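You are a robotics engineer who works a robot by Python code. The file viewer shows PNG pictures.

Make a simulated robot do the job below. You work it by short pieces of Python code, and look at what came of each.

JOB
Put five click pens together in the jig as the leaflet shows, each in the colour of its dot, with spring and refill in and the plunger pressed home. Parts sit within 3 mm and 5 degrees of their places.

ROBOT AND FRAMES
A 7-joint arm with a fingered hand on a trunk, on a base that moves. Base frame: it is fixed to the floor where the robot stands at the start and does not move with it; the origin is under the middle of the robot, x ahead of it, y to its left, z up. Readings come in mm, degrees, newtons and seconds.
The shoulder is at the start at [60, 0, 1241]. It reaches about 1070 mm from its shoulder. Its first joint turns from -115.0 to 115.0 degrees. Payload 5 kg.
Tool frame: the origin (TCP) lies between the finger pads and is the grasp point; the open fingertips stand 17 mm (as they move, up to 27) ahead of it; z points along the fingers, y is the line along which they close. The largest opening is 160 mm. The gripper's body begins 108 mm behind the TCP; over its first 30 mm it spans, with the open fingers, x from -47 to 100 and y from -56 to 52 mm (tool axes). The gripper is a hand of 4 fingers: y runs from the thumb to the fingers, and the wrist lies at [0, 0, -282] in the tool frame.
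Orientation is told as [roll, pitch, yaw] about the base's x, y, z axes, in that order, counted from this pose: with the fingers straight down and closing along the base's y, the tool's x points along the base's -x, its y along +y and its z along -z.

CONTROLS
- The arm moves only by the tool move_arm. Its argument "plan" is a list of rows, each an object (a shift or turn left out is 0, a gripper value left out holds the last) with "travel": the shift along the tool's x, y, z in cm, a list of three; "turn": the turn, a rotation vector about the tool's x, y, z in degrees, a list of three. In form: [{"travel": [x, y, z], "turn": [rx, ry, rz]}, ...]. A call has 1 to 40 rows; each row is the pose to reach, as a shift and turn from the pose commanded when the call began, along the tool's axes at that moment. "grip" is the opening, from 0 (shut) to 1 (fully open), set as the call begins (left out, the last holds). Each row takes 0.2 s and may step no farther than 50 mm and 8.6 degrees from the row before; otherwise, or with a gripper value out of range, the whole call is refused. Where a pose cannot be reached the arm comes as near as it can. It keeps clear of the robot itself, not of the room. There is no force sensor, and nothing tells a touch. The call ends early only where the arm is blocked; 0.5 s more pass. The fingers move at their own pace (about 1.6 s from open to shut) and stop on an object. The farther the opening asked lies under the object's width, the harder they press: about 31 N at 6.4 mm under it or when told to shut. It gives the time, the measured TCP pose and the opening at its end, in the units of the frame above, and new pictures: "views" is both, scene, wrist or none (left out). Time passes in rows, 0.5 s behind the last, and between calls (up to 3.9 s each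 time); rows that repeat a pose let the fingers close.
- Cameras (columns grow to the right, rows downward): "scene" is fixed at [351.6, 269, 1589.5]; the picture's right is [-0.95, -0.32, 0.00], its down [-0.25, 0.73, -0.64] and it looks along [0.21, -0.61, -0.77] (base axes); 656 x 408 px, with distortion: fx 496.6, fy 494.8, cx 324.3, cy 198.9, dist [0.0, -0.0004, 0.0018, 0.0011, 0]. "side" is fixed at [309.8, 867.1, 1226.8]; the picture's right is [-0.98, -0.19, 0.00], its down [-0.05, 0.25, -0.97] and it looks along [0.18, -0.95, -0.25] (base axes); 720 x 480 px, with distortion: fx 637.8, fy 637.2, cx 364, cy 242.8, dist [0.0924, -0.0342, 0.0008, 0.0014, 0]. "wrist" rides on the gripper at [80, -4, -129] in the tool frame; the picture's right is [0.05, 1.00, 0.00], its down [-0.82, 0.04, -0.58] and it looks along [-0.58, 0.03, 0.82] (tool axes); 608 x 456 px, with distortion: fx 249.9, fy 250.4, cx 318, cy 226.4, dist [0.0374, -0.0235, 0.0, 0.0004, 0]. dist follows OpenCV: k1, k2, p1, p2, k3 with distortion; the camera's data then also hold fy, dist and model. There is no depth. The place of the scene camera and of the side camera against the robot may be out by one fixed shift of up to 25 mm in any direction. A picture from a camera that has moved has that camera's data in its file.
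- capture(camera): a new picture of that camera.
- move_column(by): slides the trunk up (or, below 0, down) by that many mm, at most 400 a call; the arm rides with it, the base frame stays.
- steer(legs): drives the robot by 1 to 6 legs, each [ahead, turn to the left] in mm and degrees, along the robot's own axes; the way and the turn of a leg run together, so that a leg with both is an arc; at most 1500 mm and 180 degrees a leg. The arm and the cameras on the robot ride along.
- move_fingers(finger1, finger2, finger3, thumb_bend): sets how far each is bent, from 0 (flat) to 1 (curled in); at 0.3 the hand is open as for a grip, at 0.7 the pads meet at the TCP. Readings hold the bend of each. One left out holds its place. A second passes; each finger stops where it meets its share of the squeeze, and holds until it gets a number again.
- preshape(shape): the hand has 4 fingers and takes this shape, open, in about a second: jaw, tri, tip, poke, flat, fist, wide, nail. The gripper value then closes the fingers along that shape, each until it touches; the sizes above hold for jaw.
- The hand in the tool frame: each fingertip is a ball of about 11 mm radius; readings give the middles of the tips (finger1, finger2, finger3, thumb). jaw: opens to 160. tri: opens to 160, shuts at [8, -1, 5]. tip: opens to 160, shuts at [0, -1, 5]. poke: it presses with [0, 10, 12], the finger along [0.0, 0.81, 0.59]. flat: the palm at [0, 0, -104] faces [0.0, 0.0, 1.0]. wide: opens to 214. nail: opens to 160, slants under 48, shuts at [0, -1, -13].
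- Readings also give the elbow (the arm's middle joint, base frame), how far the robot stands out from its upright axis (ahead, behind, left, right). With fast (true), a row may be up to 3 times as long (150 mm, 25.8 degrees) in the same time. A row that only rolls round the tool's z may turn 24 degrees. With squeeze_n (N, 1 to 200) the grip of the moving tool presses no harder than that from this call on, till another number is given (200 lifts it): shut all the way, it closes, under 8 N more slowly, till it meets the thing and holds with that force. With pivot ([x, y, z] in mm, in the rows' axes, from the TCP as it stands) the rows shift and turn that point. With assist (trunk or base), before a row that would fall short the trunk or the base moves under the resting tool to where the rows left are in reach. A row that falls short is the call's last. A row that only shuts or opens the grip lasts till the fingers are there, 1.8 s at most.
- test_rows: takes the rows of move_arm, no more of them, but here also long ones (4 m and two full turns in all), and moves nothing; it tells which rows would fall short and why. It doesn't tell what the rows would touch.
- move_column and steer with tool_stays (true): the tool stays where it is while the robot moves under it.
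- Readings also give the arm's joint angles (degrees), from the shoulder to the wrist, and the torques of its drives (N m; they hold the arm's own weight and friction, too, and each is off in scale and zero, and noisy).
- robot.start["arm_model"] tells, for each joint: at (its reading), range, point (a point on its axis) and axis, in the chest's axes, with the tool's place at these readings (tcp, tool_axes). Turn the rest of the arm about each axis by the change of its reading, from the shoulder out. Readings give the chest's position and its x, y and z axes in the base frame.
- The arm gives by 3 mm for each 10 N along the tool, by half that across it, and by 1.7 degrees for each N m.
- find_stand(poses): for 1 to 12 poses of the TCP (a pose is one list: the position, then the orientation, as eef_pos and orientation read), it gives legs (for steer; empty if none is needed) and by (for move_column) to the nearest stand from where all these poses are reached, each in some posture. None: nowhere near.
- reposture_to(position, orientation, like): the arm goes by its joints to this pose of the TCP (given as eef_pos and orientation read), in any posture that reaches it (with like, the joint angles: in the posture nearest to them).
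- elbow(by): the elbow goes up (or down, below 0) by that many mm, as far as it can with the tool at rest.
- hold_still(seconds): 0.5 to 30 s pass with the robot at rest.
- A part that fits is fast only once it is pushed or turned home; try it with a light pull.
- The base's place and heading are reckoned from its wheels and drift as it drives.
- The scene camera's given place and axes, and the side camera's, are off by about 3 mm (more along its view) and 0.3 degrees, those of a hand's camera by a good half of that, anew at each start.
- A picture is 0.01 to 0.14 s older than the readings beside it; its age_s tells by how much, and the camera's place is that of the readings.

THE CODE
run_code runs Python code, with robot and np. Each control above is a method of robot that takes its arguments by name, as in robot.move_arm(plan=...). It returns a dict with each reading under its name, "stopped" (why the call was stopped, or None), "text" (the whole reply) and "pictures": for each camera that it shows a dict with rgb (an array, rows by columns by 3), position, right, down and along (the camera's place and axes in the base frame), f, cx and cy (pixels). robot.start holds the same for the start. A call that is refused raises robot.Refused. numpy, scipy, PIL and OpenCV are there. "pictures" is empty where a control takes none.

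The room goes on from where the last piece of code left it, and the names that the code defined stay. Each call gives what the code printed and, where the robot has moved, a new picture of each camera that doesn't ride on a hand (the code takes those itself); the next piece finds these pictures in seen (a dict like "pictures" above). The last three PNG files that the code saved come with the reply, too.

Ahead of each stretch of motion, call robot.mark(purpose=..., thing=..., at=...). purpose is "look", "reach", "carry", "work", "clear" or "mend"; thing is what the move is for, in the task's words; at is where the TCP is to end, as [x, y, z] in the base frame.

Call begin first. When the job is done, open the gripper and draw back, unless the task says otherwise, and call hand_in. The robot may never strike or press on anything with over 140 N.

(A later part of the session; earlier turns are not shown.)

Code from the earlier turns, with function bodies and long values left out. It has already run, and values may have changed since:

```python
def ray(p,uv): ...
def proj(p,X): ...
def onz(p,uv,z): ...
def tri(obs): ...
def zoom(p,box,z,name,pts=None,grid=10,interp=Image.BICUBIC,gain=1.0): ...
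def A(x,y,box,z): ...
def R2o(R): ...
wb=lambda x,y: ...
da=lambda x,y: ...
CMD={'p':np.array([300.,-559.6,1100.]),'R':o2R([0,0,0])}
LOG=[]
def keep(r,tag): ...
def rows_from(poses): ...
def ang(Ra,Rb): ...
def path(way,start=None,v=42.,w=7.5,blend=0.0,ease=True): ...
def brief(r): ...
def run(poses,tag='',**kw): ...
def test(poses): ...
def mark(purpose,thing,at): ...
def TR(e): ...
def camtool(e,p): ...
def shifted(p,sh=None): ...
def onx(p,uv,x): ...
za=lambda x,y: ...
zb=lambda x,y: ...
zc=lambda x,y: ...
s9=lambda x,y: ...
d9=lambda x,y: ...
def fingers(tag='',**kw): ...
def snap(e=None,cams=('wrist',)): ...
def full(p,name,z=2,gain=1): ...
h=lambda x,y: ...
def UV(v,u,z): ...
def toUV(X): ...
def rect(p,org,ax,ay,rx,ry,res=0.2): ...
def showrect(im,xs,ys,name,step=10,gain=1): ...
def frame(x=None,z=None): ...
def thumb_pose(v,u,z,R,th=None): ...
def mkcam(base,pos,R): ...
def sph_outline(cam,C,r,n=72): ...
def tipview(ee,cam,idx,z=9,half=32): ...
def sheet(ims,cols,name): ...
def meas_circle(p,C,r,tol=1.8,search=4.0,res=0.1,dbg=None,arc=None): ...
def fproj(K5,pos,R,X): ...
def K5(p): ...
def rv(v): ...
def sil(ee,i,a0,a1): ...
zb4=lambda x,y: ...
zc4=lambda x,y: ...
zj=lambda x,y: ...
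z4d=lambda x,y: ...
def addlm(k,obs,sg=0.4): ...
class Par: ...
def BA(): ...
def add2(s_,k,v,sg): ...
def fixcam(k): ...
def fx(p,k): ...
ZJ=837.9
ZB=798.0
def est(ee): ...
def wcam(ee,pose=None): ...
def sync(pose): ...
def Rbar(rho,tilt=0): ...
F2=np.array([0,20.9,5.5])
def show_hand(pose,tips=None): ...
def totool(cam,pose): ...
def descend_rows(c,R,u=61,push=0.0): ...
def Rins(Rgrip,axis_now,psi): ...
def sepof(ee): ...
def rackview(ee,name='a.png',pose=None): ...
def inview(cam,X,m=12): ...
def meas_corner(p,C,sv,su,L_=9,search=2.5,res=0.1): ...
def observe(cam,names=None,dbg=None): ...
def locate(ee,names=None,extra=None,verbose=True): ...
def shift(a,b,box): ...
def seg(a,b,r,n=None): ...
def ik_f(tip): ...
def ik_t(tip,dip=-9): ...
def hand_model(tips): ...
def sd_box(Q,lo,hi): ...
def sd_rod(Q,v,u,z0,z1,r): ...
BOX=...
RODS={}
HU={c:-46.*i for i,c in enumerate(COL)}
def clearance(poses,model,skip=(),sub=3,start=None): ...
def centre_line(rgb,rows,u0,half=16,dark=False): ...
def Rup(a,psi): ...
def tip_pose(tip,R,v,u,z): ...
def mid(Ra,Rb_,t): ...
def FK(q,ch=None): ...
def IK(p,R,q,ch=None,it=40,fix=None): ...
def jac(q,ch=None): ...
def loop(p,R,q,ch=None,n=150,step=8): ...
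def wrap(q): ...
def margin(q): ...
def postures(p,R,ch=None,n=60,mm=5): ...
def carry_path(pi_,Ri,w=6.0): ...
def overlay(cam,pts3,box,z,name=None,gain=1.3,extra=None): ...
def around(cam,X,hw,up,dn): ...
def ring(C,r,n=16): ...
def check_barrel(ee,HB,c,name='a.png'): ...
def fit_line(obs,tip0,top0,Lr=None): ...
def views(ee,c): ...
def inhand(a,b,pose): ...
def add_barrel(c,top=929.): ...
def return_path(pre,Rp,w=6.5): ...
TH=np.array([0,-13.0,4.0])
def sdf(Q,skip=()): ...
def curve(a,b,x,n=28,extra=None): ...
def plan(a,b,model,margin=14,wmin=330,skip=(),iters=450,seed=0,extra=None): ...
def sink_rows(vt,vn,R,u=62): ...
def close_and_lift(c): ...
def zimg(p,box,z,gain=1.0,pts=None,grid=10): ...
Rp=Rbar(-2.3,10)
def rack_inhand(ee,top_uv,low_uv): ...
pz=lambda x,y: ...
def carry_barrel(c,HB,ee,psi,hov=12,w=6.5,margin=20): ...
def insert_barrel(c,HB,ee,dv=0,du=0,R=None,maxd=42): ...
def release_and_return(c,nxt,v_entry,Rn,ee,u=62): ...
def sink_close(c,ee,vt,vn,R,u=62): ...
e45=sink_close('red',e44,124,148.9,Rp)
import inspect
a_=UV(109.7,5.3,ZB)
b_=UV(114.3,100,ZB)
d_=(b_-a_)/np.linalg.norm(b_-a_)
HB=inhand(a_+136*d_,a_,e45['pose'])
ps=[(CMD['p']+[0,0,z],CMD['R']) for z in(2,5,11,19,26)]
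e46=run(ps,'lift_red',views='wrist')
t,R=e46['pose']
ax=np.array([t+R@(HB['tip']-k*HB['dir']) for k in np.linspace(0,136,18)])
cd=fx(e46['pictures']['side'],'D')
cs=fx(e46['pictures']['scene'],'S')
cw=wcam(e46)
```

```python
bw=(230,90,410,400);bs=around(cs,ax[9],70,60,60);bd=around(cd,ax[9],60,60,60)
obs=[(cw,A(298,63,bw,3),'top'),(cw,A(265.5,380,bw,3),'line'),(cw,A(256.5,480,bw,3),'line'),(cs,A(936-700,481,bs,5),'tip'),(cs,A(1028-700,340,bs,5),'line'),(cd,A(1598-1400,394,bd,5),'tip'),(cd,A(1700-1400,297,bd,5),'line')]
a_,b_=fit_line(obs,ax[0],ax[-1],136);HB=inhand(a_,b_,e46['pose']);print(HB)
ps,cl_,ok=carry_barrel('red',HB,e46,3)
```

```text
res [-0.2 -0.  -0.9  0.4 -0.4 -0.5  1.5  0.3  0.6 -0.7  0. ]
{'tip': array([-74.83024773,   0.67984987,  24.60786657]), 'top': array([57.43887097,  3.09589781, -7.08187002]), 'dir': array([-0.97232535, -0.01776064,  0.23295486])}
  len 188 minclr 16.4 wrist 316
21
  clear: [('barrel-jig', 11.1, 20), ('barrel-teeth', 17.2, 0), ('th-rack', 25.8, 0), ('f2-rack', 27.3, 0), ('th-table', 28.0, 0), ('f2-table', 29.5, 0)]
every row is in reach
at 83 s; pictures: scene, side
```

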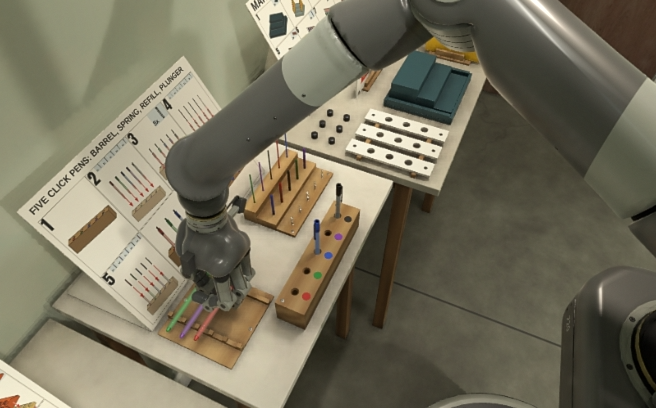

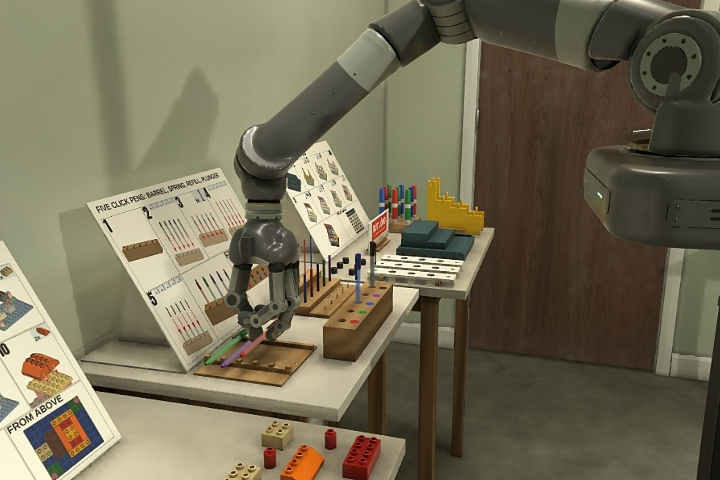

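```python
mark('carry','red barrel',ps[-1][0]-[0,0,52])
e47=run(ps,'carry_red',views='wrist');snap(e47,('side','scene'));print(sepof(e47))
ax=check_barrel(e47,HB,'red')
```

```text
t 87.1 pos [519.8, -102.7, 927.5] ori [5.6, 76.7, -176.9] w 29.1 stop None | cmd [ 519.  -105.1  928.4] dR 0.39
   tips [[29.7, -21.0, -26.3], [-0.9, 15.9, 6.8], [-30.0, -18.7, -24.4], [0.0, -12.7, 4.7]] bend [0.88, 0.67, 0.87, 0.7] q [40.8, 69.0, 9.7, 142.9, 11.3, -122.7, 106.7]
28.691113606829557
  fix [0. 0. 0.] [0. 0. 0.] [] res 0 vs cmd [0.4 2.4 0. ]
  tip [ 0.7  2.1 12. ] top [1.0e-01 2.6e+00 1.5e+02]
at 87 s; pictures: scene, side, a.png
```

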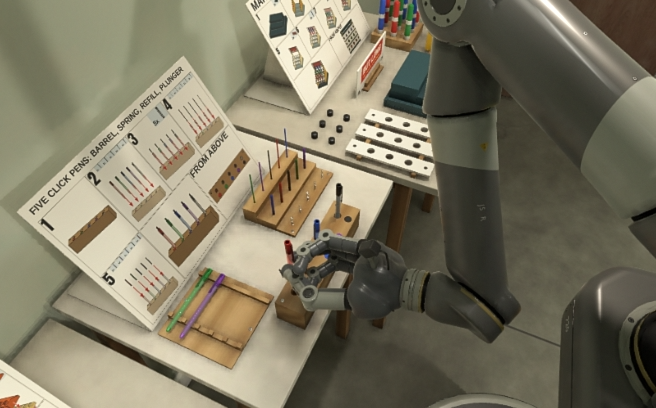

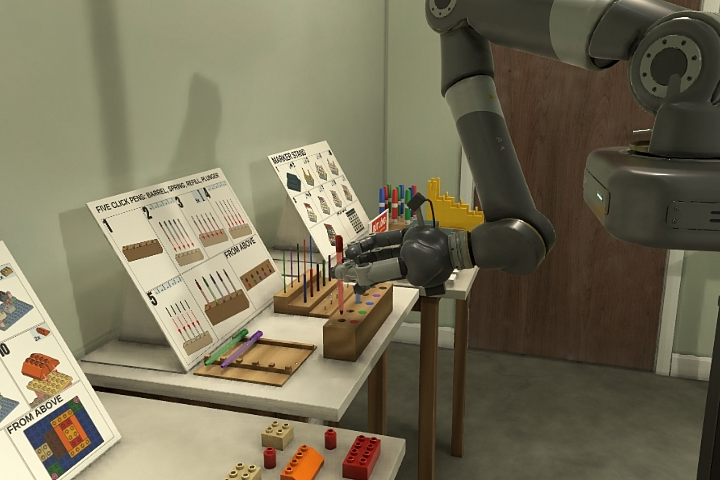

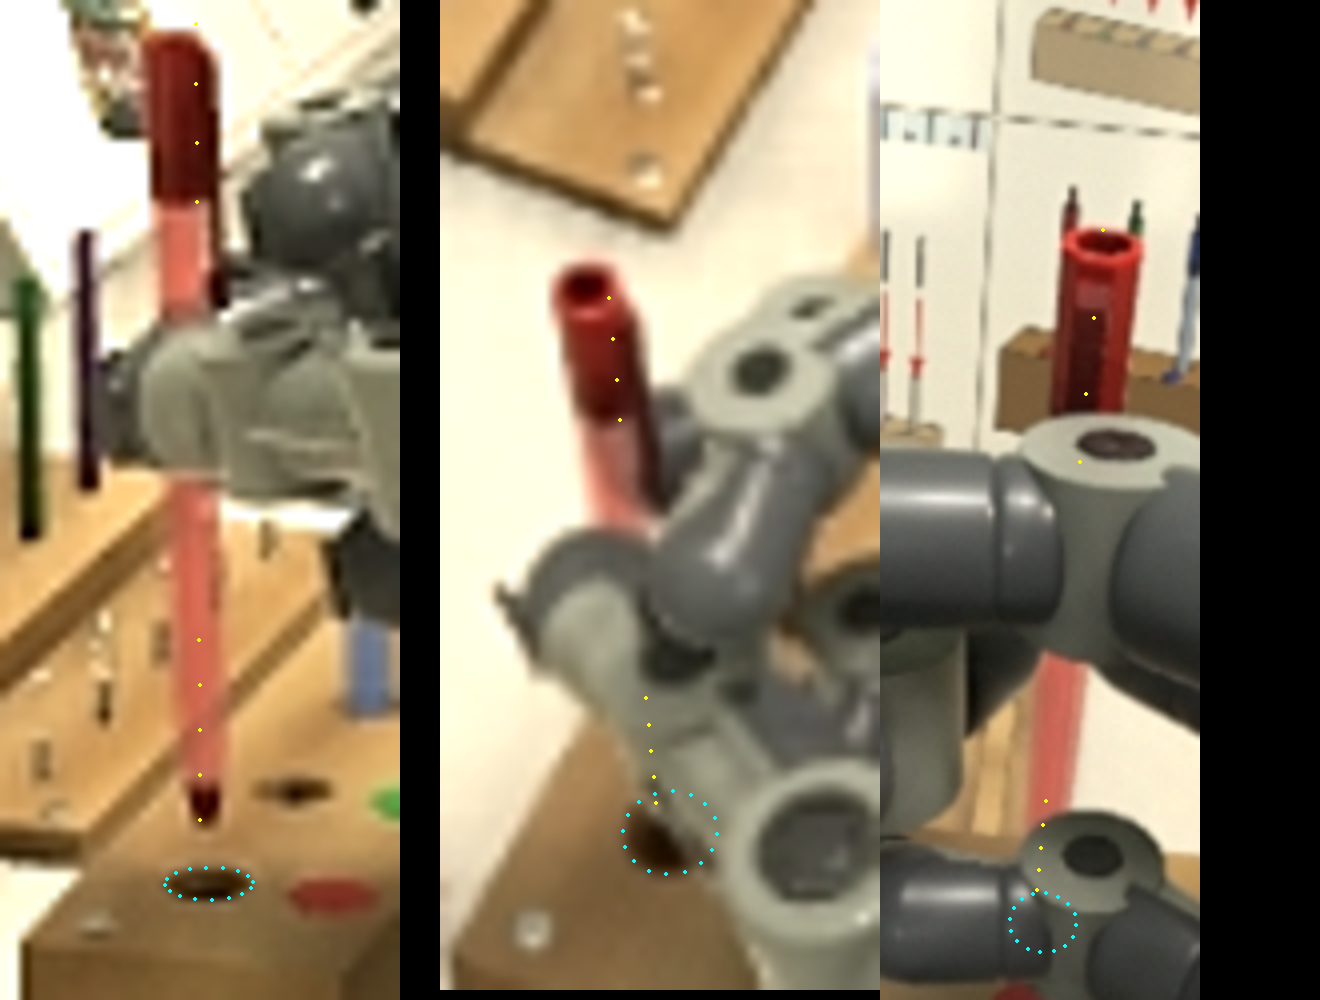

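```python
D,S_,W=views(e47,'red')
obs=[D(206,825,'tip'),D(199.5,640),D(184,250),S_(586,287,'top'),S_(615,500),W(1102,242,'top'),W(1063,670),W(1050,800)]
a_,b_=fit_line(obs,ax[0],ax[-1],136);print(np.round(toUV(a_),1),np.round(toUV(b_),1))
HB=inhand(a_,b_,e47['pose']);print(HB)
Ri=Rup(HB['dir'],3)
ps=insert_barrel('red',HB,e47,R=Ri);test(ps)
```

```text
res [ 0.1 -0.2  0.2  0.5 -0.1  1.9 -0.6  0.4 -0.2  0.5 -0.4  0.1]
[  0.   1. 849.] [  3.9   2.5 985. ]
{'tip': array([-75.92221013,   1.67391856,  24.09615655]), 'top': array([57.39528572,  3.39593192, -3.19127641]), 'dir': array([-0.9796106 , -0.01265327,  0.20050676])}
  depth 39.5
  clear: [('f3-jig', 3.6, 7), ('th-jig', 25.5, 7), ('f2-jig', 27.4, 7), ('f2-clip_blue', 41.8, 7), ('f2-b_blue', 44.6, 7), ('f1-clip_blue', 51.7, 7)]
every row is in reach
at 87 s; pictures: scene, side
```

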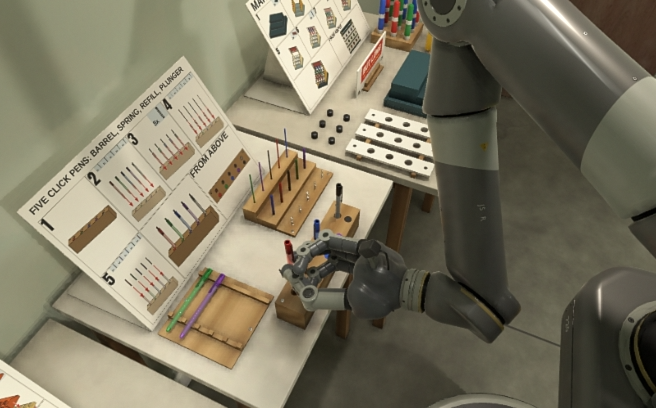

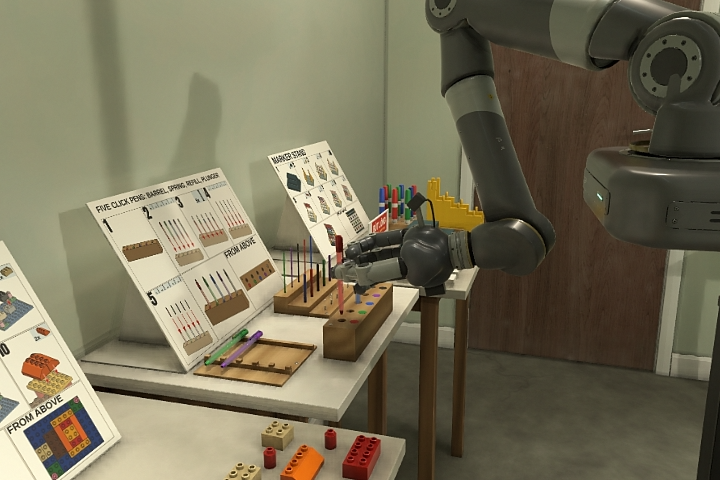

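```python
e48=run(ps,'ins_red',views='wrist');snap(e48,('side','scene'));print(sepof(e48),e48['joint torques'],e47['joint torques'])
ax=check_barrel(e48,HB,'red')
```

```text
t 88.9 pos [515.1, -105.8, 878.1] ori [3.2, 78.5, -179.7] w 29.1 stop None | cmd [ 517.1 -104.4  877.6] dR 0.26
   tips [[29.7, -21.0, -26.3], [-0.9, 15.9, 6.8], [-30.0, -18.7, -24.4], [0.0, -12.7, 4.7]] bend [0.88, 0.67, 0.87, 0.7] q [42.3, 79.3, 8.9, 135.6, 10.2, -127.2, 107.3]
28.691113606829557 [0.27, -15.89, 3.91, 3.36, -1.05, -1.45, -0.13] [0.35, -16.4, 4.08, 2.09, -0.89, -1.44, 0.03]
  fix [-0.51 -0.49  0.27] [-0.02  0.01 -0.02] ['d_black'] res 0.2 vs cmd [-1.8 -1.4  1.4]
  tip [ -1.8  -1.4 -38.1] top [-1.8 -1.5 99.9]
at 89 s; pictures: scene, side, a.png
```

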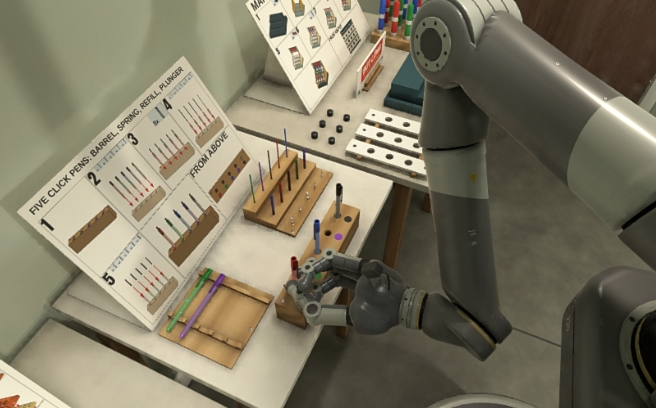

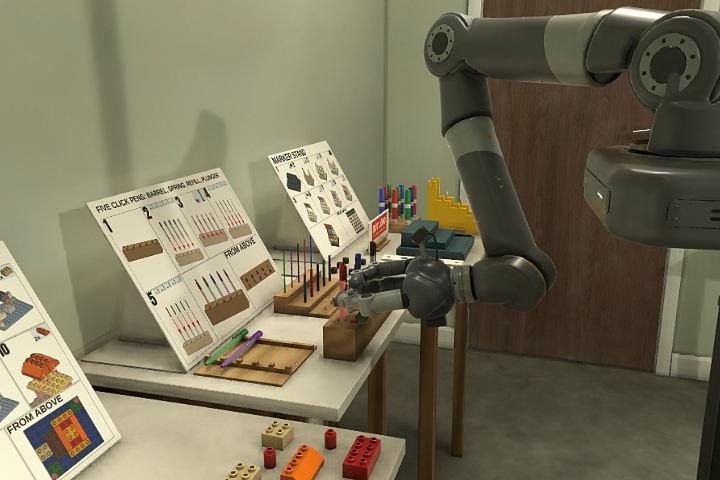

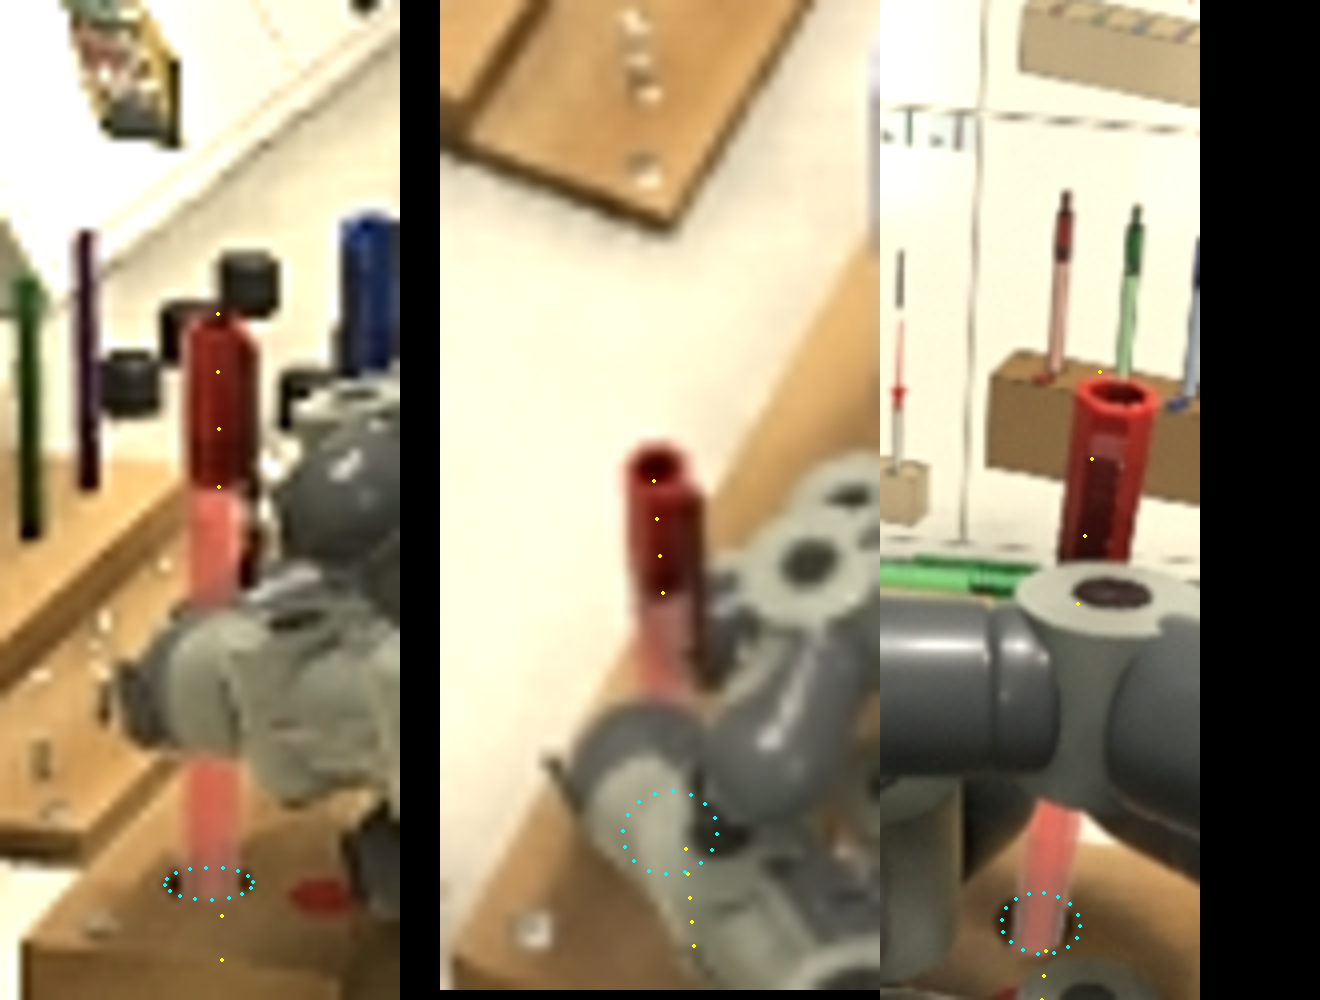

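```python
e49=release_and_return('red','purple',163,Rp,e48)
```

```text
t 90.2 pos [515.0, -105.6, 878.4] ori [3.2, 78.2, -179.6] w 28.0 stop None | cmd [ 517.1 -104.4  877.6] dR 0.26
   tips [[29.7, -21.0, -26.3], [0.0, 22.0, 7.2], [-30.0, -18.7, -24.4], [-0.1, -13.4, 3.9]] bend [0.88, 0.64, 0.87, 0.7] q [42.3, 79.2, 8.9, 135.6, 10.2, -127.1, 107.3]
  len 448 minclr -3.1 wrist 322
27
  clear: [('th-clip_red', -6.4, 1), ('th-b_red', -4.4, 1), ('f3-clip_red', 10.5, 2), ('f3-b_red', 13.3, 2), ('f2-clip_red', 14.3, 0), ('f2-clip_blue', 16.4, 2)]
every row is in reach
at 90 s; pictures: scene, side
```

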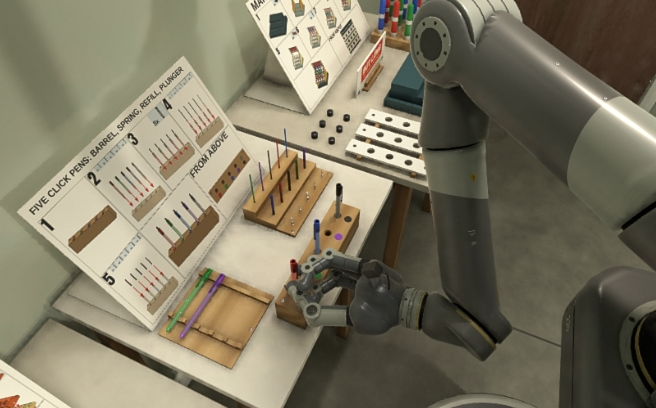

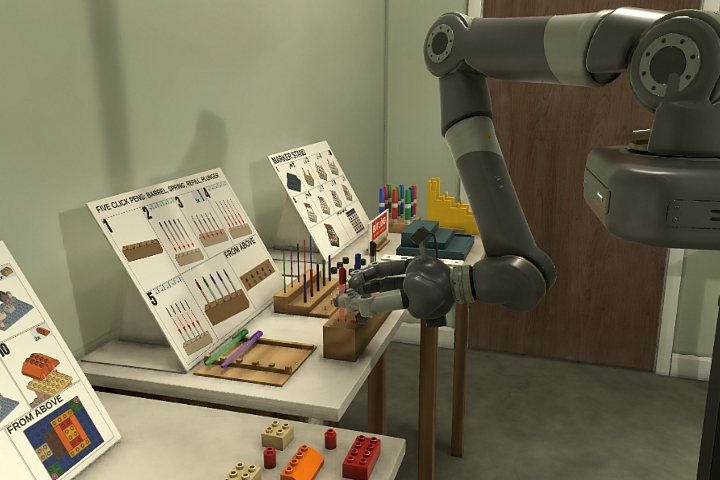

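```python
def plan_best(a,b,M,margin=20,n=4,iters=600,**kw):
    import io,contextlib
    best=None
    for s in range(n):
        buf=io.StringIO()
        with contextlib.redirect_stdout(buf): w_=plan(a,b,M,margin=margin,iters=iters,seed=s,**kw)
        t_=buf.getvalue().split();L_,c_,wr=float(t_[1]),float(t_[3]),float(t_[5])
        sc=L_+25*max(0,min(margin,12)-c_)
        if best is None or sc<best[0]:best=(sc,w_,L_,c_,wr)
    print('  best len %.0f clr %.1f wrist %.0f'%best[2:]);return best[1]
def return_path(v_entry,Rn,tips,u=62,bk=36,up=30):
    Rr=CMD['R'];back=-Rr[:,2]*[1,1,0];back/=np.linalg.norm(back);side=-Rr[:,1]*[1,1,0]
    pre=thumb_pose(v_entry,u,ZB+21,Rn);Mh=hand_model(tips)
    a=(CMD['p']+back*bk+side*2.5+[0,0,up],Rr)
    way=[(CMD['p']+back*5+side*2.5,Rr,6),(CMD['p']+back*17+side*2.5+[0,0,6],Rr,13),(a[0],Rr,24)]+plan_best(a,(pre+[0,0,12],Rn),Mh,margin=20)+[(pre,Rn,12)]
    ps=path(way,w=7,v=38);print(len(ps));cl_=clearance(ps[3:],Mh,start=ps[2]);rr=test(ps)
    return ps,cl_,'every row' in rr['text']
ps,cl_,ok=return_path(163,Rp,LOG[-1]['fingertips'],bk=42,up=24)
for p,R in ps:print(np.round(toUV(p)),np.round(R2o(R)))
```

```text
  best len 267 clr 20.1 wrist 327
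24
  clear: [('f2-clip_red', 17.1, 0), ('th-rack', 18.0, 20), ('f2-rack', 19.1, 20), ('f2-jig', 19.5, 7), ('f2-b_red', 19.9, 0), ('th-table', 20.2, 20)]
every row is in reach
[-11.   3. 878.] [   4.   78. -179.]
[-20.   4. 881.] [   4.   78. -179.]
[-35.   3. 890.] [   4.   78. -179.]
[-51.   8. 899.] [   3.   78. -179.]
[-45.  43. 887.] [ -5.  76. 171.]
[-31.  64. 879.] [-15.  72. 156.]
[-18.  74. 875.] [-21.  67. 147.]
[ -4.  79. 872.] [-23.  61. 141.]
[ 10.  83. 870.] [-25.  56. 136.]
[ 23.  84. 868.] [-25.  51. 131.]
[ 37.  84. 866.] [-24.  45. 127.]
[ 49.  84. 864.] [-24.  40. 124.]
[ 62.  82. 863.] [-23.  34. 120.]
[ 74.  81. 861.] [-21.  29. 117.]
[ 86.  78. 860.] [-19.  24. 113.]
[ 97.  76. 858.] [-17.  19. 110.]
[108.  73. 856.] [-15.  14. 106.]
[118.  71. 854.] [-13.   9. 103.]
[127.  68. 851.] [-10.   4.  99.]
[135.  66. 847.] [-7. -0. 95.]
[143.  63. 843.] [-3. -4. 91.]
[148.  62. 838.] [ 0. -8. 86.]
[150.  61. 829.] [  2. -10.  84.]
[150.  61. 823.] [  2. -10.  84.]
at 90 s; pictures: scene, side
```

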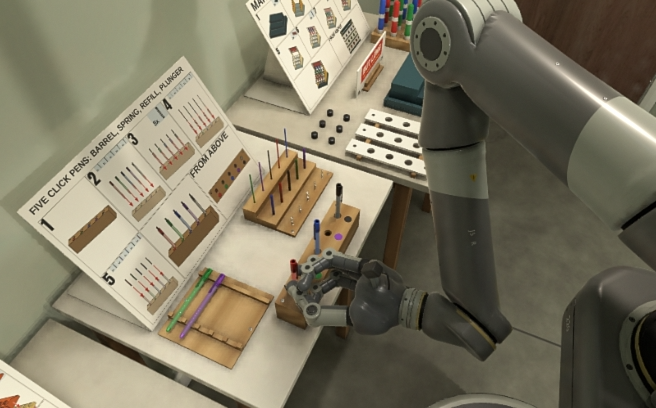

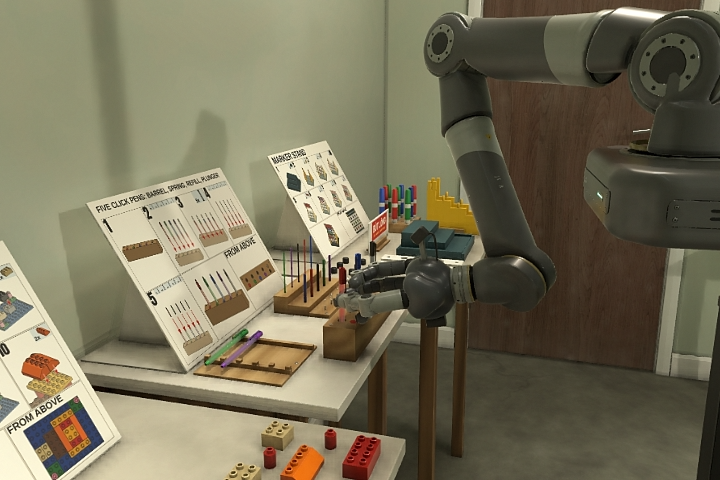

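```python
mark('reach','purple barrel',ps[-1][0]-[0,0,18])
e49=run(ps,'pre_purple',views='wrist');show_hand(locate(e49),e49['fingertips']);rackview(e49,'p.png')
```

```text
t 95.5 pos [678.4, -64.3, 822.6] ori [2.2, -10.1, 83.7] w 28.3 stop None | cmd [680.9 -61.5 823.5] dR 0.24
   tips [[29.7, -21.0, -26.3], [0.0, 22.0, 7.2], [-30.0, -18.7, -24.4], [-0.2, -11.4, 4.2]] bend [0.88, 0.64, 0.87, 0.7] q [47.5, 87.1, 66.4, 79.3, 129.3, -75.0, 52.4]
  fix [0. 0. 0.] [0. 0. 0.] [] res 0 vs cmd [-1.8 -2.7 -0.5]
  thumb [159.6  59.5 818.4] f2 [126.1  59.9 816.7]
at 95 s; pictures: scene, side, p.png
```

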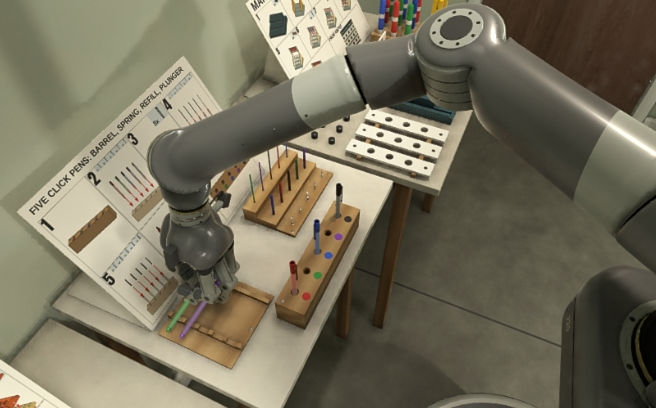

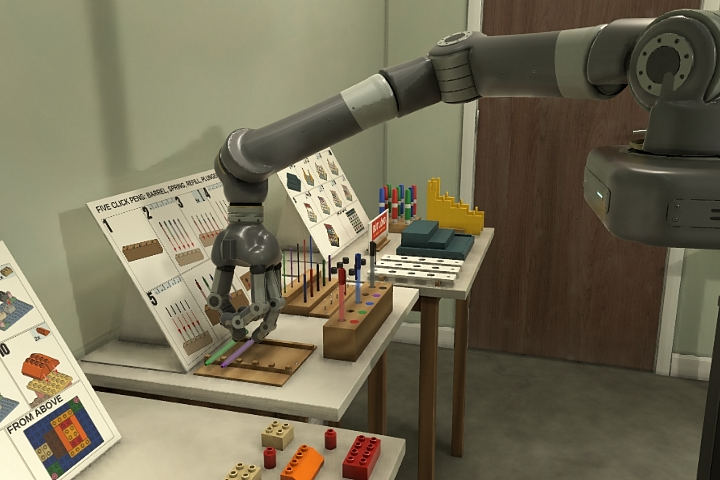

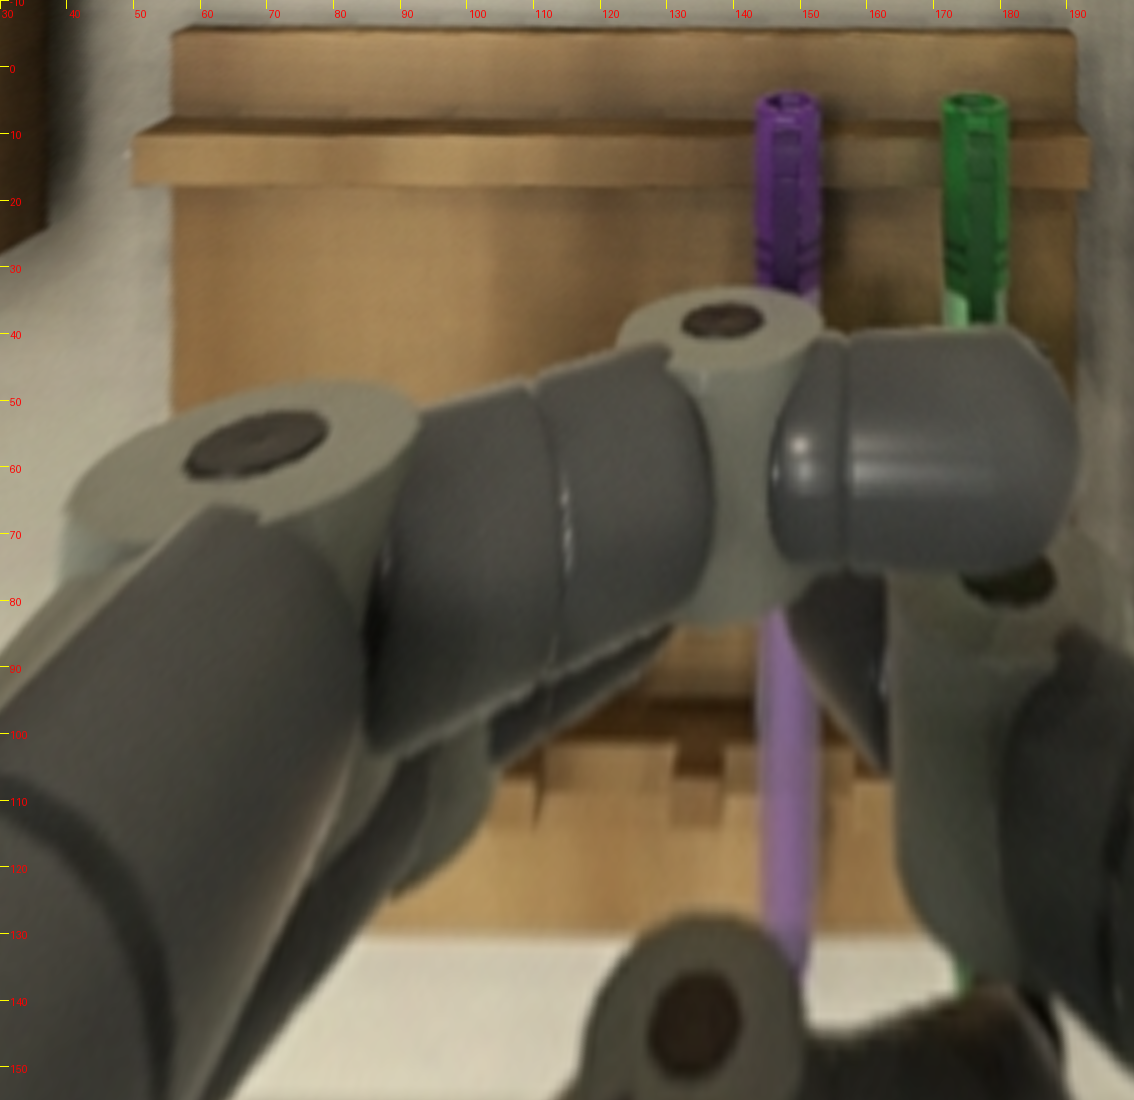

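```python
print(TH,F2)
for e in LOG[-12:]:
    ps_=e.get('pose') or est(e)
    print(e['tag'],e['fingertips'][1],e['fingertips'][3],e['bend'],np.round(toUV(ps_[0]+ps_[1]@np.array(e['fingertips'][3])),1),np.round(toUV(e['cmd'][0]+e['cmd'][1]@TH),1))
```

```text
[  0. -13.   4.] [ 0.  20.9  5.5]
creep [-0.2, 14.9, 7.9] [0.4, -11.9, 3.7] [0.88, 0.67, 0.87, 0.7] [101.2  61.2 825.8] [101.8  62.  826.2]
over_black [-0.2, 14.9, 7.9] [0.4, -11.9, 3.7] [0.88, 0.67, 0.87, 0.7] [  -5.6 -171.1  929.7] [  -5.7 -169.4  928.5]
in_black [-0.2, 14.9, 7.9] [0.4, -11.9, 3.7] [0.88, 0.67, 0.87, 0.7] [  -4.7 -169.6  877.4] [  -6.2 -169.5  876.3]
release_black [0.2, 21.1, 7.1] [-0.3, -12.6, 3.8] [0.88, 0.65, 0.87, 0.7] [  -5.9 -168.6  875.6] [  -6.2 -169.5  876.3]
pre_red [-0.1, 21.7, 6.4] [-0.3, -12.6, 3.8] [0.88, 0.64, 0.87, 0.7] [136.7  61.9 819.1] [135.8  62.  819. ]
down_red [-0.1, 21.7, 6.4] [-0.3, -12.6, 3.8] [0.88, 0.64, 0.87, 0.7] [129.4  62.9 801.8] [129.1  62.  800. ]
close_red [-0.1, 16.2, 7.8] [0.0, -12.7, 4.7] [0.88, 0.67, 0.87, 0.7] [128.3  62.6 801.2] [129.1  62.  800. ]
lift_red [-0.9, 15.9, 6.8] [0.0, -12.7, 4.7] [0.88, 0.67, 0.87, 0.7] [128.4  62.9 825.6] [129.1  62.  826. ]
carry_red [-0.9, 15.9, 6.8] [0.0, -12.7, 4.7] [0.88, 0.67, 0.87, 0.7] [ -2.4  17.  927. ] [ -3.5  14.9 927.2]
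ins_red [-0.9, 15.9, 6.8] [0.0, -12.7, 4.7] [0.88, 0.67, 0.87, 0.7] [ -6.3  13.7 877.9] [ -5.3  15.4 876.6]
release_red [0.0, 22.0, 7.2] [-0.1, -13.4, 3.9] [0.88, 0.64, 0.87, 0.7] [ -7.4  14.4 877.4] [ -5.3  15.4 876.6]
pre_purple [0.0, 22.0, 7.2] [-0.2, -11.4, 4.2] [0.88, 0.64, 0.87, 0.7] [159.6  59.5 818.4] [163.  62. 819.]
at 95 s; pictures: none, as the robot has not moved
```

```python
e50=sink_close('purple',e49,148.3,176.3,Rp)
```

```text
clear: [('th-table', 1.0, 6), ('f2-table', 2.3, 6), ('f1-rail', 19.3, 6), ('f3-teeth', 26.9, 6), ('th-rail', 29.5, 6), ('f1-table', 29.7, 6)]
t 97.2 pos [674.5, -59.8, 804.8] ori [2.1, -10.1, 83.7] w 27.9 stop None | cmd [674.5 -60.8 804.5] dR 0.32
   tips [[29.7, -21.0, -26.3], [0.0, 22.0, 7.2], [-30.0, -18.7, -24.4], [-0.2, -11.4, 4.2]] bend [0.88, 0.64, 0.87, 0.7] q [47.4, 87.9, 65.8, 79.8, 127.9, -73.8, 52.7]
  fix [0. 0. 0.] [0. 0. 0.] [] res 0 vs cmd [0.6 0.3 1.5]
  thumb [155.5  62.5 801.4] f2 [122.   62.9 799.7]
[0.95, -21.46, 8.73, -2.8, 0.47, 0.09, 0.01] [-0.42, -21.89, 9.38, -4.1, 0.37, 0.33, 0.11]
t 98.4 pos [674.5, -60.2, 806.5] ori [2.0, -10.0, 83.7] w 28.1 stop None | cmd [674.5 -60.8 804.5] dR 0.39
   tips [[29.7, -21.0, -26.3], [0.0, 16.0, 6.1], [-30.0, -18.7, -24.4], [-0.4, -14.4, 4.4]] bend [0.88, 0.67, 0.87, 0.7] q [47.5, 87.8, 65.7, 80.0, 127.9, -73.8, 52.8]
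  fix [0. 0. 0.] [0. 0. 0.] [] res 0 vs cmd [0.6 0.6 1.6]
  thumb [158.5  63.  801.3] f2 [128.   63.  800.6]
  sep 30.450123152460318
at 98 s; pictures: scene, side, p.png
```

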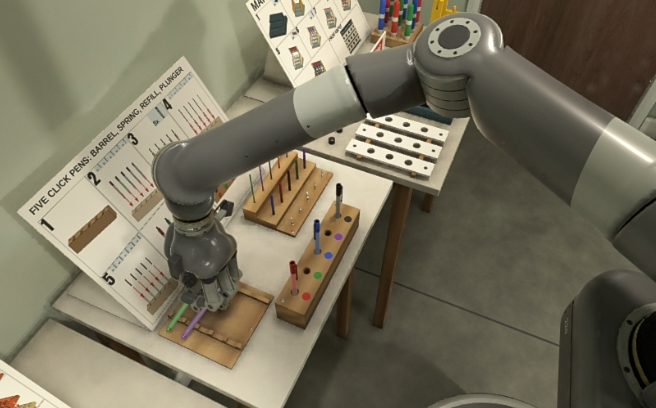

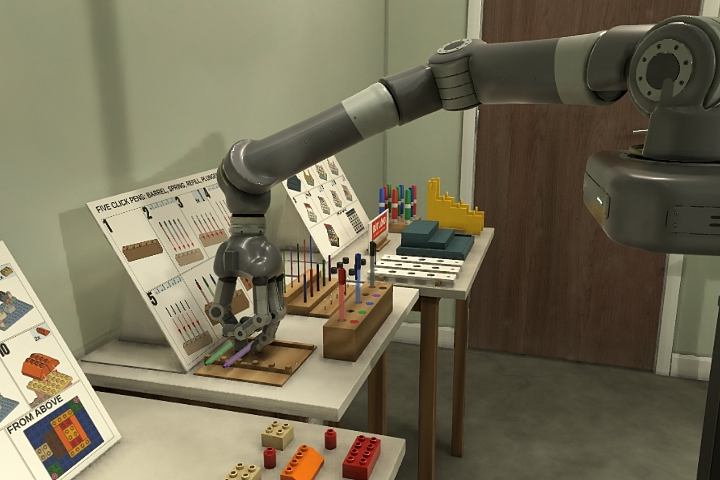

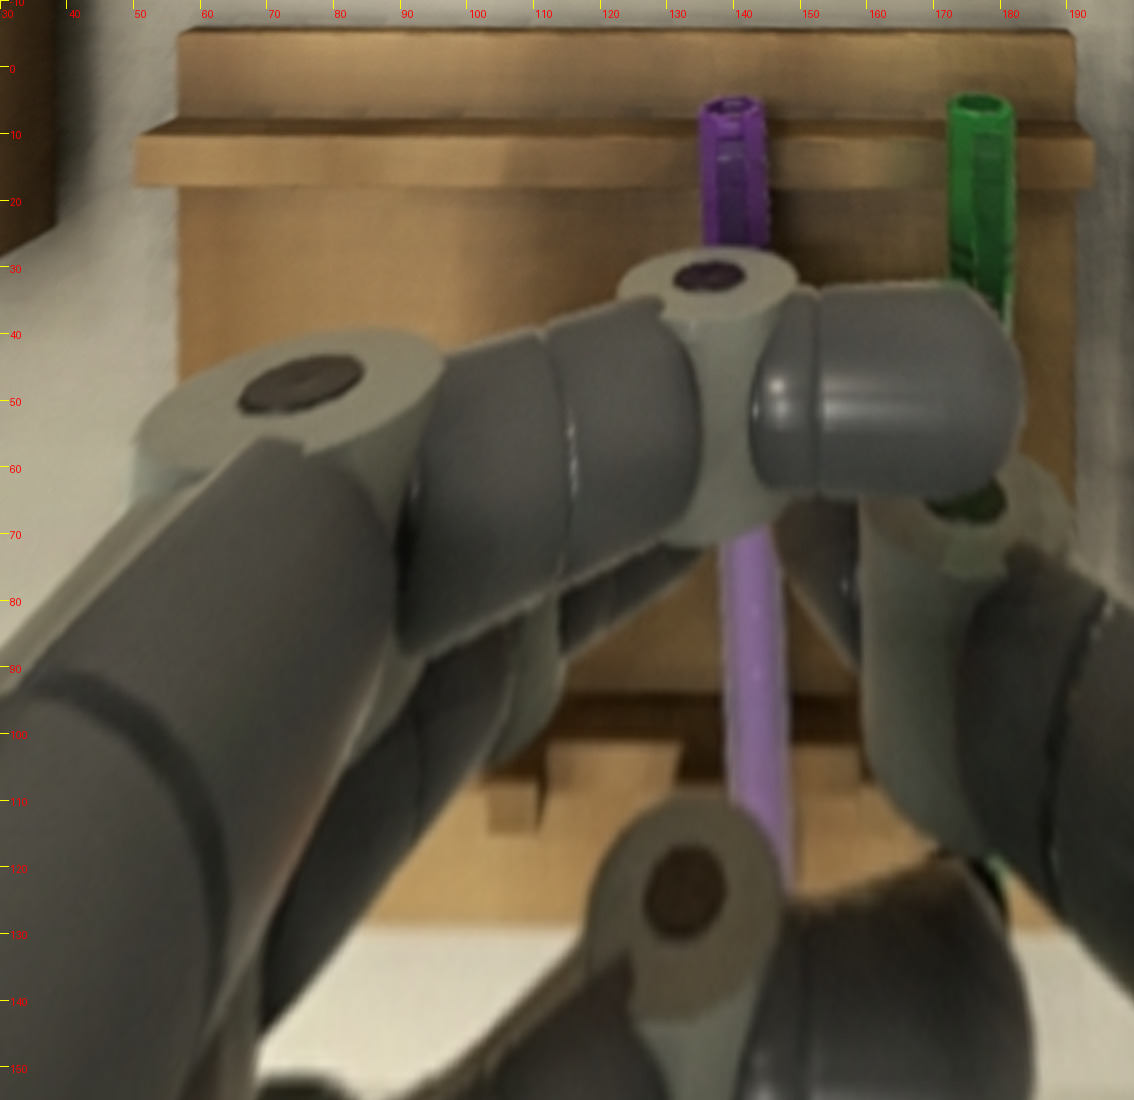

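```python
a_=UV(139.9,5.6,ZB);b_=UV(143.6,100,ZB);d_=(b_-a_)/np.linalg.norm(b_-a_)
HB=inhand(a_+136*d_,a_,e50['pose'])
def lift_check(c,HB):
    mark('carry',c+' barrel',UV(-5,HU[c],ZJ+40))
    ps=[(CMD['p']+[0,0,z],CMD['R']) for z in(2,5,11,19,26)]
    ee=run(ps,'lift_'+c,views='wrist');locate(ee);print(sepof(ee))
    snap(ee,('side','scene'))
    t,R=ee['pose'];ax=np.array([t+R@(HB['tip']-k*HB['dir']) for k in np.linspace(0,136,18)])
    cd=fx(ee['pictures']['side'],'D');cs=fx(ee['pictures']['scene'],'S');cw=wcam(ee)
    bw=(230,90,410,400);bs=around(cs,ax[9],55,60,60);bd=around(cd,ax[9],55,60,60)
    sheet([overlay(cw,ax,bw,3),overlay(cs,ax,bs,5),overlay(cd,ax,bd,5)],3,'a.png')
    return ee,ax,(lambda x,y,k='line':(cw,A(x,y,bw,3),k)),(lambda x,y,k='line':(cs,A(x-550,y,bs,5),k)),(lambda x,y,k='line':(cd,A(x-1100,y,bd,5),k))
e51,ax,W,S_,D=lift_check('purple',HB)
```

```text
t 99.9 pos [676.6, -60.8, 830.5] ori [2.6, -9.9, 83.5] w 28.7 stop None | cmd [674.5 -60.8 830.5] dR 0.41
   tips [[29.7, -21.0, -26.3], [0.5, 15.8, 7.9], [-30.0, -18.7, -24.4], [0.0, -12.8, 4.8]] bend [0.88, 0.67, 0.87, 0.7] q [47.7, 85.3, 66.4, 80.8, 130.7, -75.5, 53.4]
  fix [0. 0. 0.] [0. 0. 0.] [] res 0 vs cmd [ 1.7 -0.3  0.5]
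28.771861253662408
at 100 s; pictures: scene, side, a.png
```

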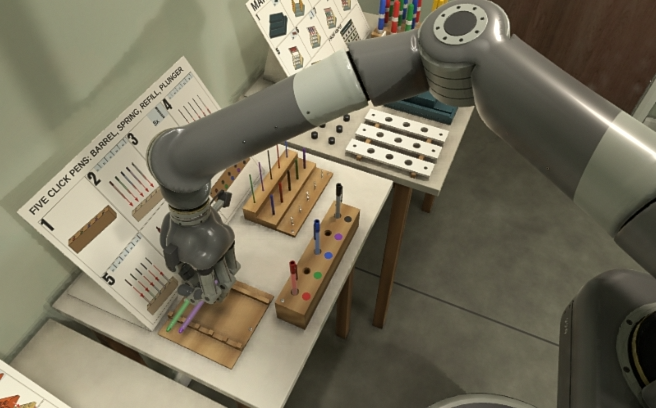

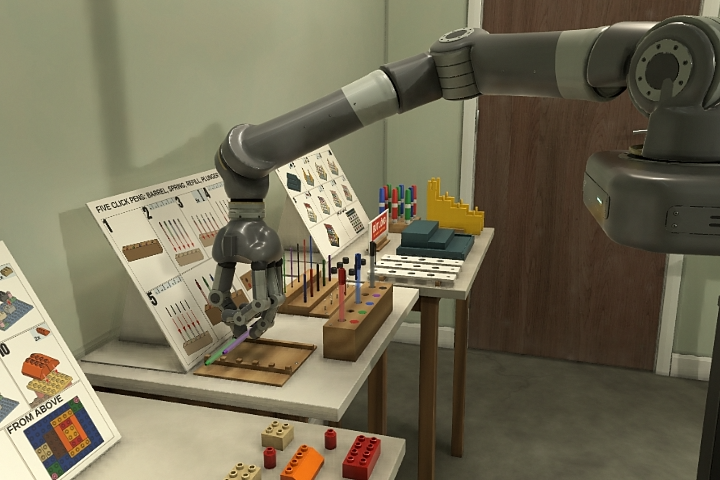

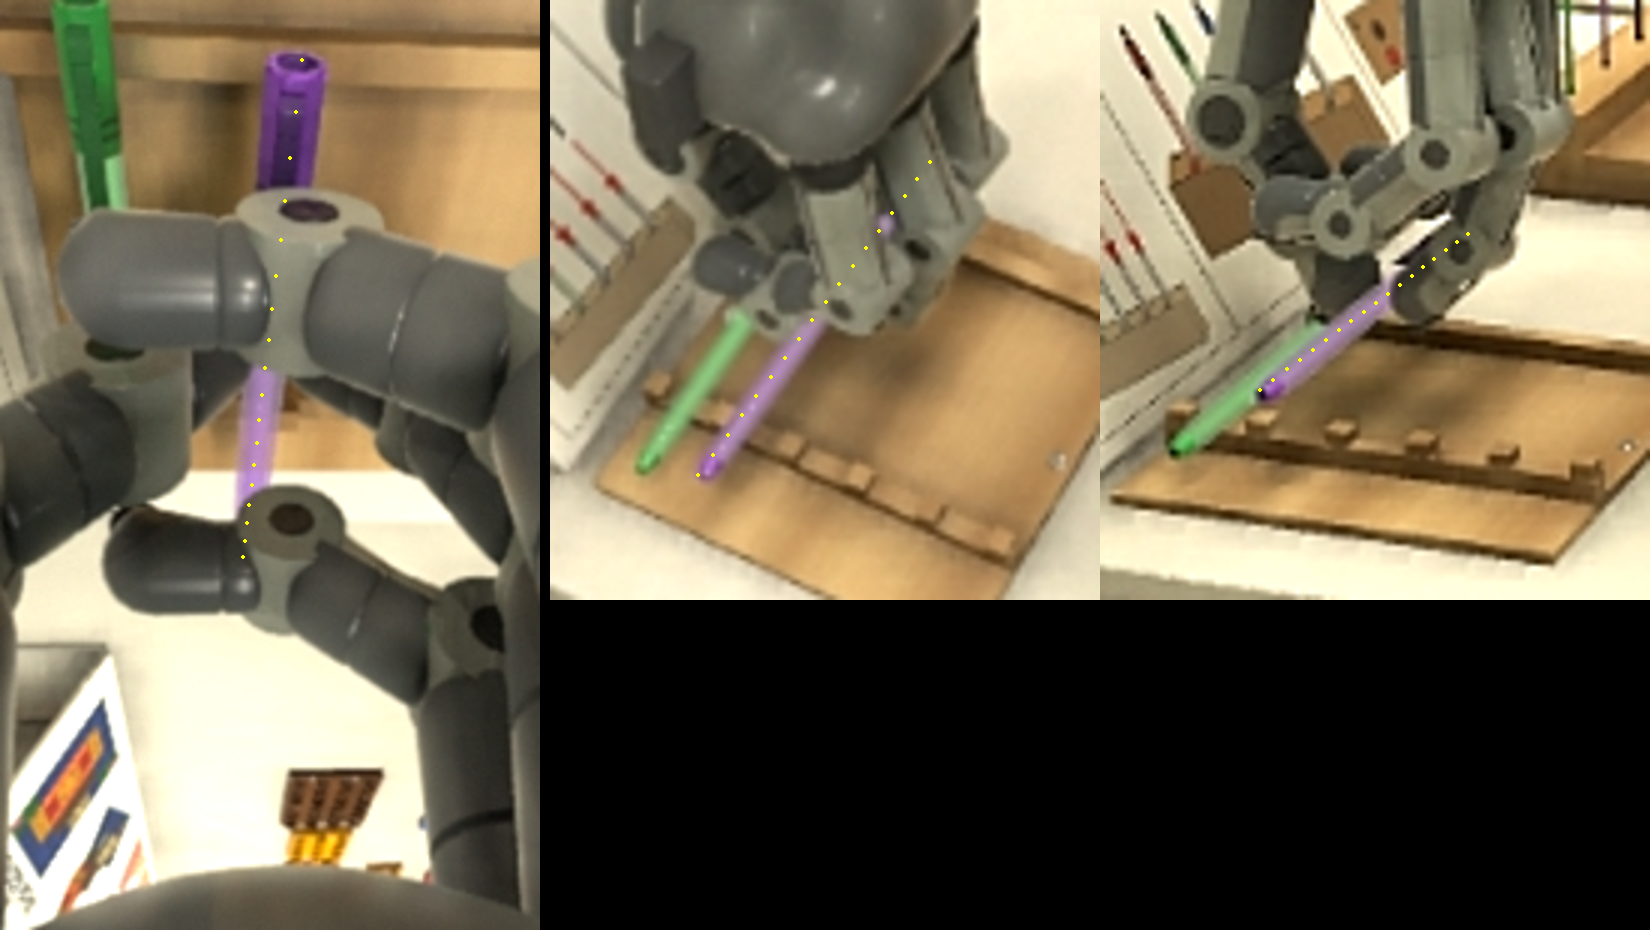

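```python
obs=[W(296,65,'top'),W(263,380),W(253,480),S_(705,477,'tip'),S_(808,330),D(1263,395,'tip'),D(1370,305)]
a_,b_=fit_line(obs,ax[0],ax[-1],136);HB=inhand(a_,b_,e51['pose']);print(HB)
Mh=hand_model(e51['fingertips']);tipsO=[list(x) for x in e51['fingertips']];tipsO[1]=[0,20,7];Mo=hand_model(tipsO)
for psi in(-12,-9,-6,-3,0,3,6):
    Ri=Rup(HB['dir'],psi);p0=tip_pose(HB['tip'],Ri,0,HU['purple'],ZJ)
    pp=[(p0+[0,0,z],Ri) for z in(0,-10,-20,-30,-39)]
    print(psi);clearance(pp,Mh,start=(p0+[0,0,12],Ri),skip=('jig',));clearance(pp[-1:],Mo,start=pp[-1],skip=('jig',))
```

```text
res [-0.  -0.2 -0.4  0.  -0.8 -0.   1.6  0.7  0.8 -0.6 -0.4]
{'tip': array([-75.60056185,  -0.34803029,  24.3580096 ]), 'top': array([56.81787139,  2.93725657, -5.0816992 ]), 'dir': array([-0.97588   , -0.02421148,  0.2169609 ])}
-12
  clear: [('th-clip_blue', 2.0, 0), ('th-b_blue', 4.8, 0), ('f1-clip_blue', 6.1, 2), ('f1-b_blue', 8.9, 2), ('f2-clip_black', 9.6, 0), ('f2-b_black', 12.4, 0)]
  clear: [('th-clip_blue', 2.0, 0), ('th-b_blue', 4.8, 0), ('f1-clip_blue', 6.1, 0), ('f2-clip_black', 7.3, 0), ('f1-b_blue', 8.9, 0), ('f2-b_black', 10.0, 0)]
-9
  clear: [('th-clip_blue', 3.9, 0), ('th-b_blue', 6.7, 0), ('f1-clip_blue', 7.8, 2), ('f2-clip_black', 8.3, 0), ('f1-b_blue', 10.6, 2), ('f2-b_black', 11.1, 0)]
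  clear: [('th-clip_blue', 3.9, 0), ('f2-clip_black', 5.9, 0), ('th-b_blue', 6.7, 0), ('f1-clip_blue', 7.8, 0), ('f2-b_black', 8.6, 0), ('f1-b_blue', 10.6, 0)]
-6
  clear: [('th-clip_blue', 5.5, 4), ('f2-clip_black', 6.9, 4), ('th-b_blue', 8.3, 4), ('f1-clip_blue', 9.6, 4), ('f2-b_black', 9.7, 4), ('f1-b_blue', 12.4, 4)]
  clear: [('f2-clip_black', 4.3, 0), ('th-clip_blue', 5.5, 0), ('f2-b_black', 7.1, 0), ('th-b_blue', 8.3, 0), ('f1-clip_blue', 9.6, 0), ('f1-b_blue', 12.4, 0)]
-3
  clear: [('f2-clip_black', 5.3, 4), ('th-clip_blue', 6.8, 0), ('f2-b_black', 8.1, 4), ('th-b_blue', 9.6, 0), ('f1-clip_blue', 11.4, 4), ('f1-b_blue', 14.2, 4)]
  clear: [('f2-clip_black', 2.8, 0), ('f2-b_black', 5.6, 0), ('th-clip_blue', 6.9, 0), ('th-b_blue', 9.6, 0), ('f1-clip_blue', 11.4, 0), ('f1-b_blue', 14.2, 0)]
0
  clear: [('f2-clip_black', 3.4, 4), ('f2-b_black', 6.2, 4), ('th-clip_blue', 8.1, 4), ('th-b_blue', 10.9, 4), ('f1-clip_blue', 13.2, 2), ('f1-b_blue', 16.0, 2)]
  clear: [('f2-clip_black', 1.1, 0), ('f2-b_black', 3.9, 0), ('th-clip_blue', 8.2, 0), ('th-b_blue', 10.9, 0), ('f1-clip_blue', 13.2, 0), ('f1-b_blue', 16.0, 0)]
3
  clear: [('f2-clip_black', 1.4, 0), ('f2-b_black', 4.2, 0), ('th-clip_blue', 9.3, 4), ('th-b_blue', 12.1, 4), ('f1-clip_blue', 15.1, 2), ('f1-b_blue', 17.9, 2)]
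  clear: [('f2-clip_black', -0.7, 0), ('f2-b_black', 2.1, 0), ('th-clip_blue', 9.4, 0), ('th-b_blue', 12.1, 0), ('f1-clip_blue', 15.1, 0), ('f1-b_blue', 17.9, 0)]
6
  clear: [('f2-clip_black', -0.5, 0), ('f2-b_black', 2.3, 0), ('th-clip_blue', 10.3, 0), ('th-b_blue', 13.1, 0), ('f1-clip_blue', 17.0, 4), ('f1-b_blue', 19.8, 4)]
  clear: [('f2-clip_black', -2.7, 0), ('f2-b_black', 0.1, 0), ('th-clip_blue', 10.4, 0), ('th-b_blue', 13.1, 0), ('f1-clip_blue', 17.0, 0), ('f1-b_blue', 19.8, 0)]
at 100 s; pictures: none, as the robot has not moved
```

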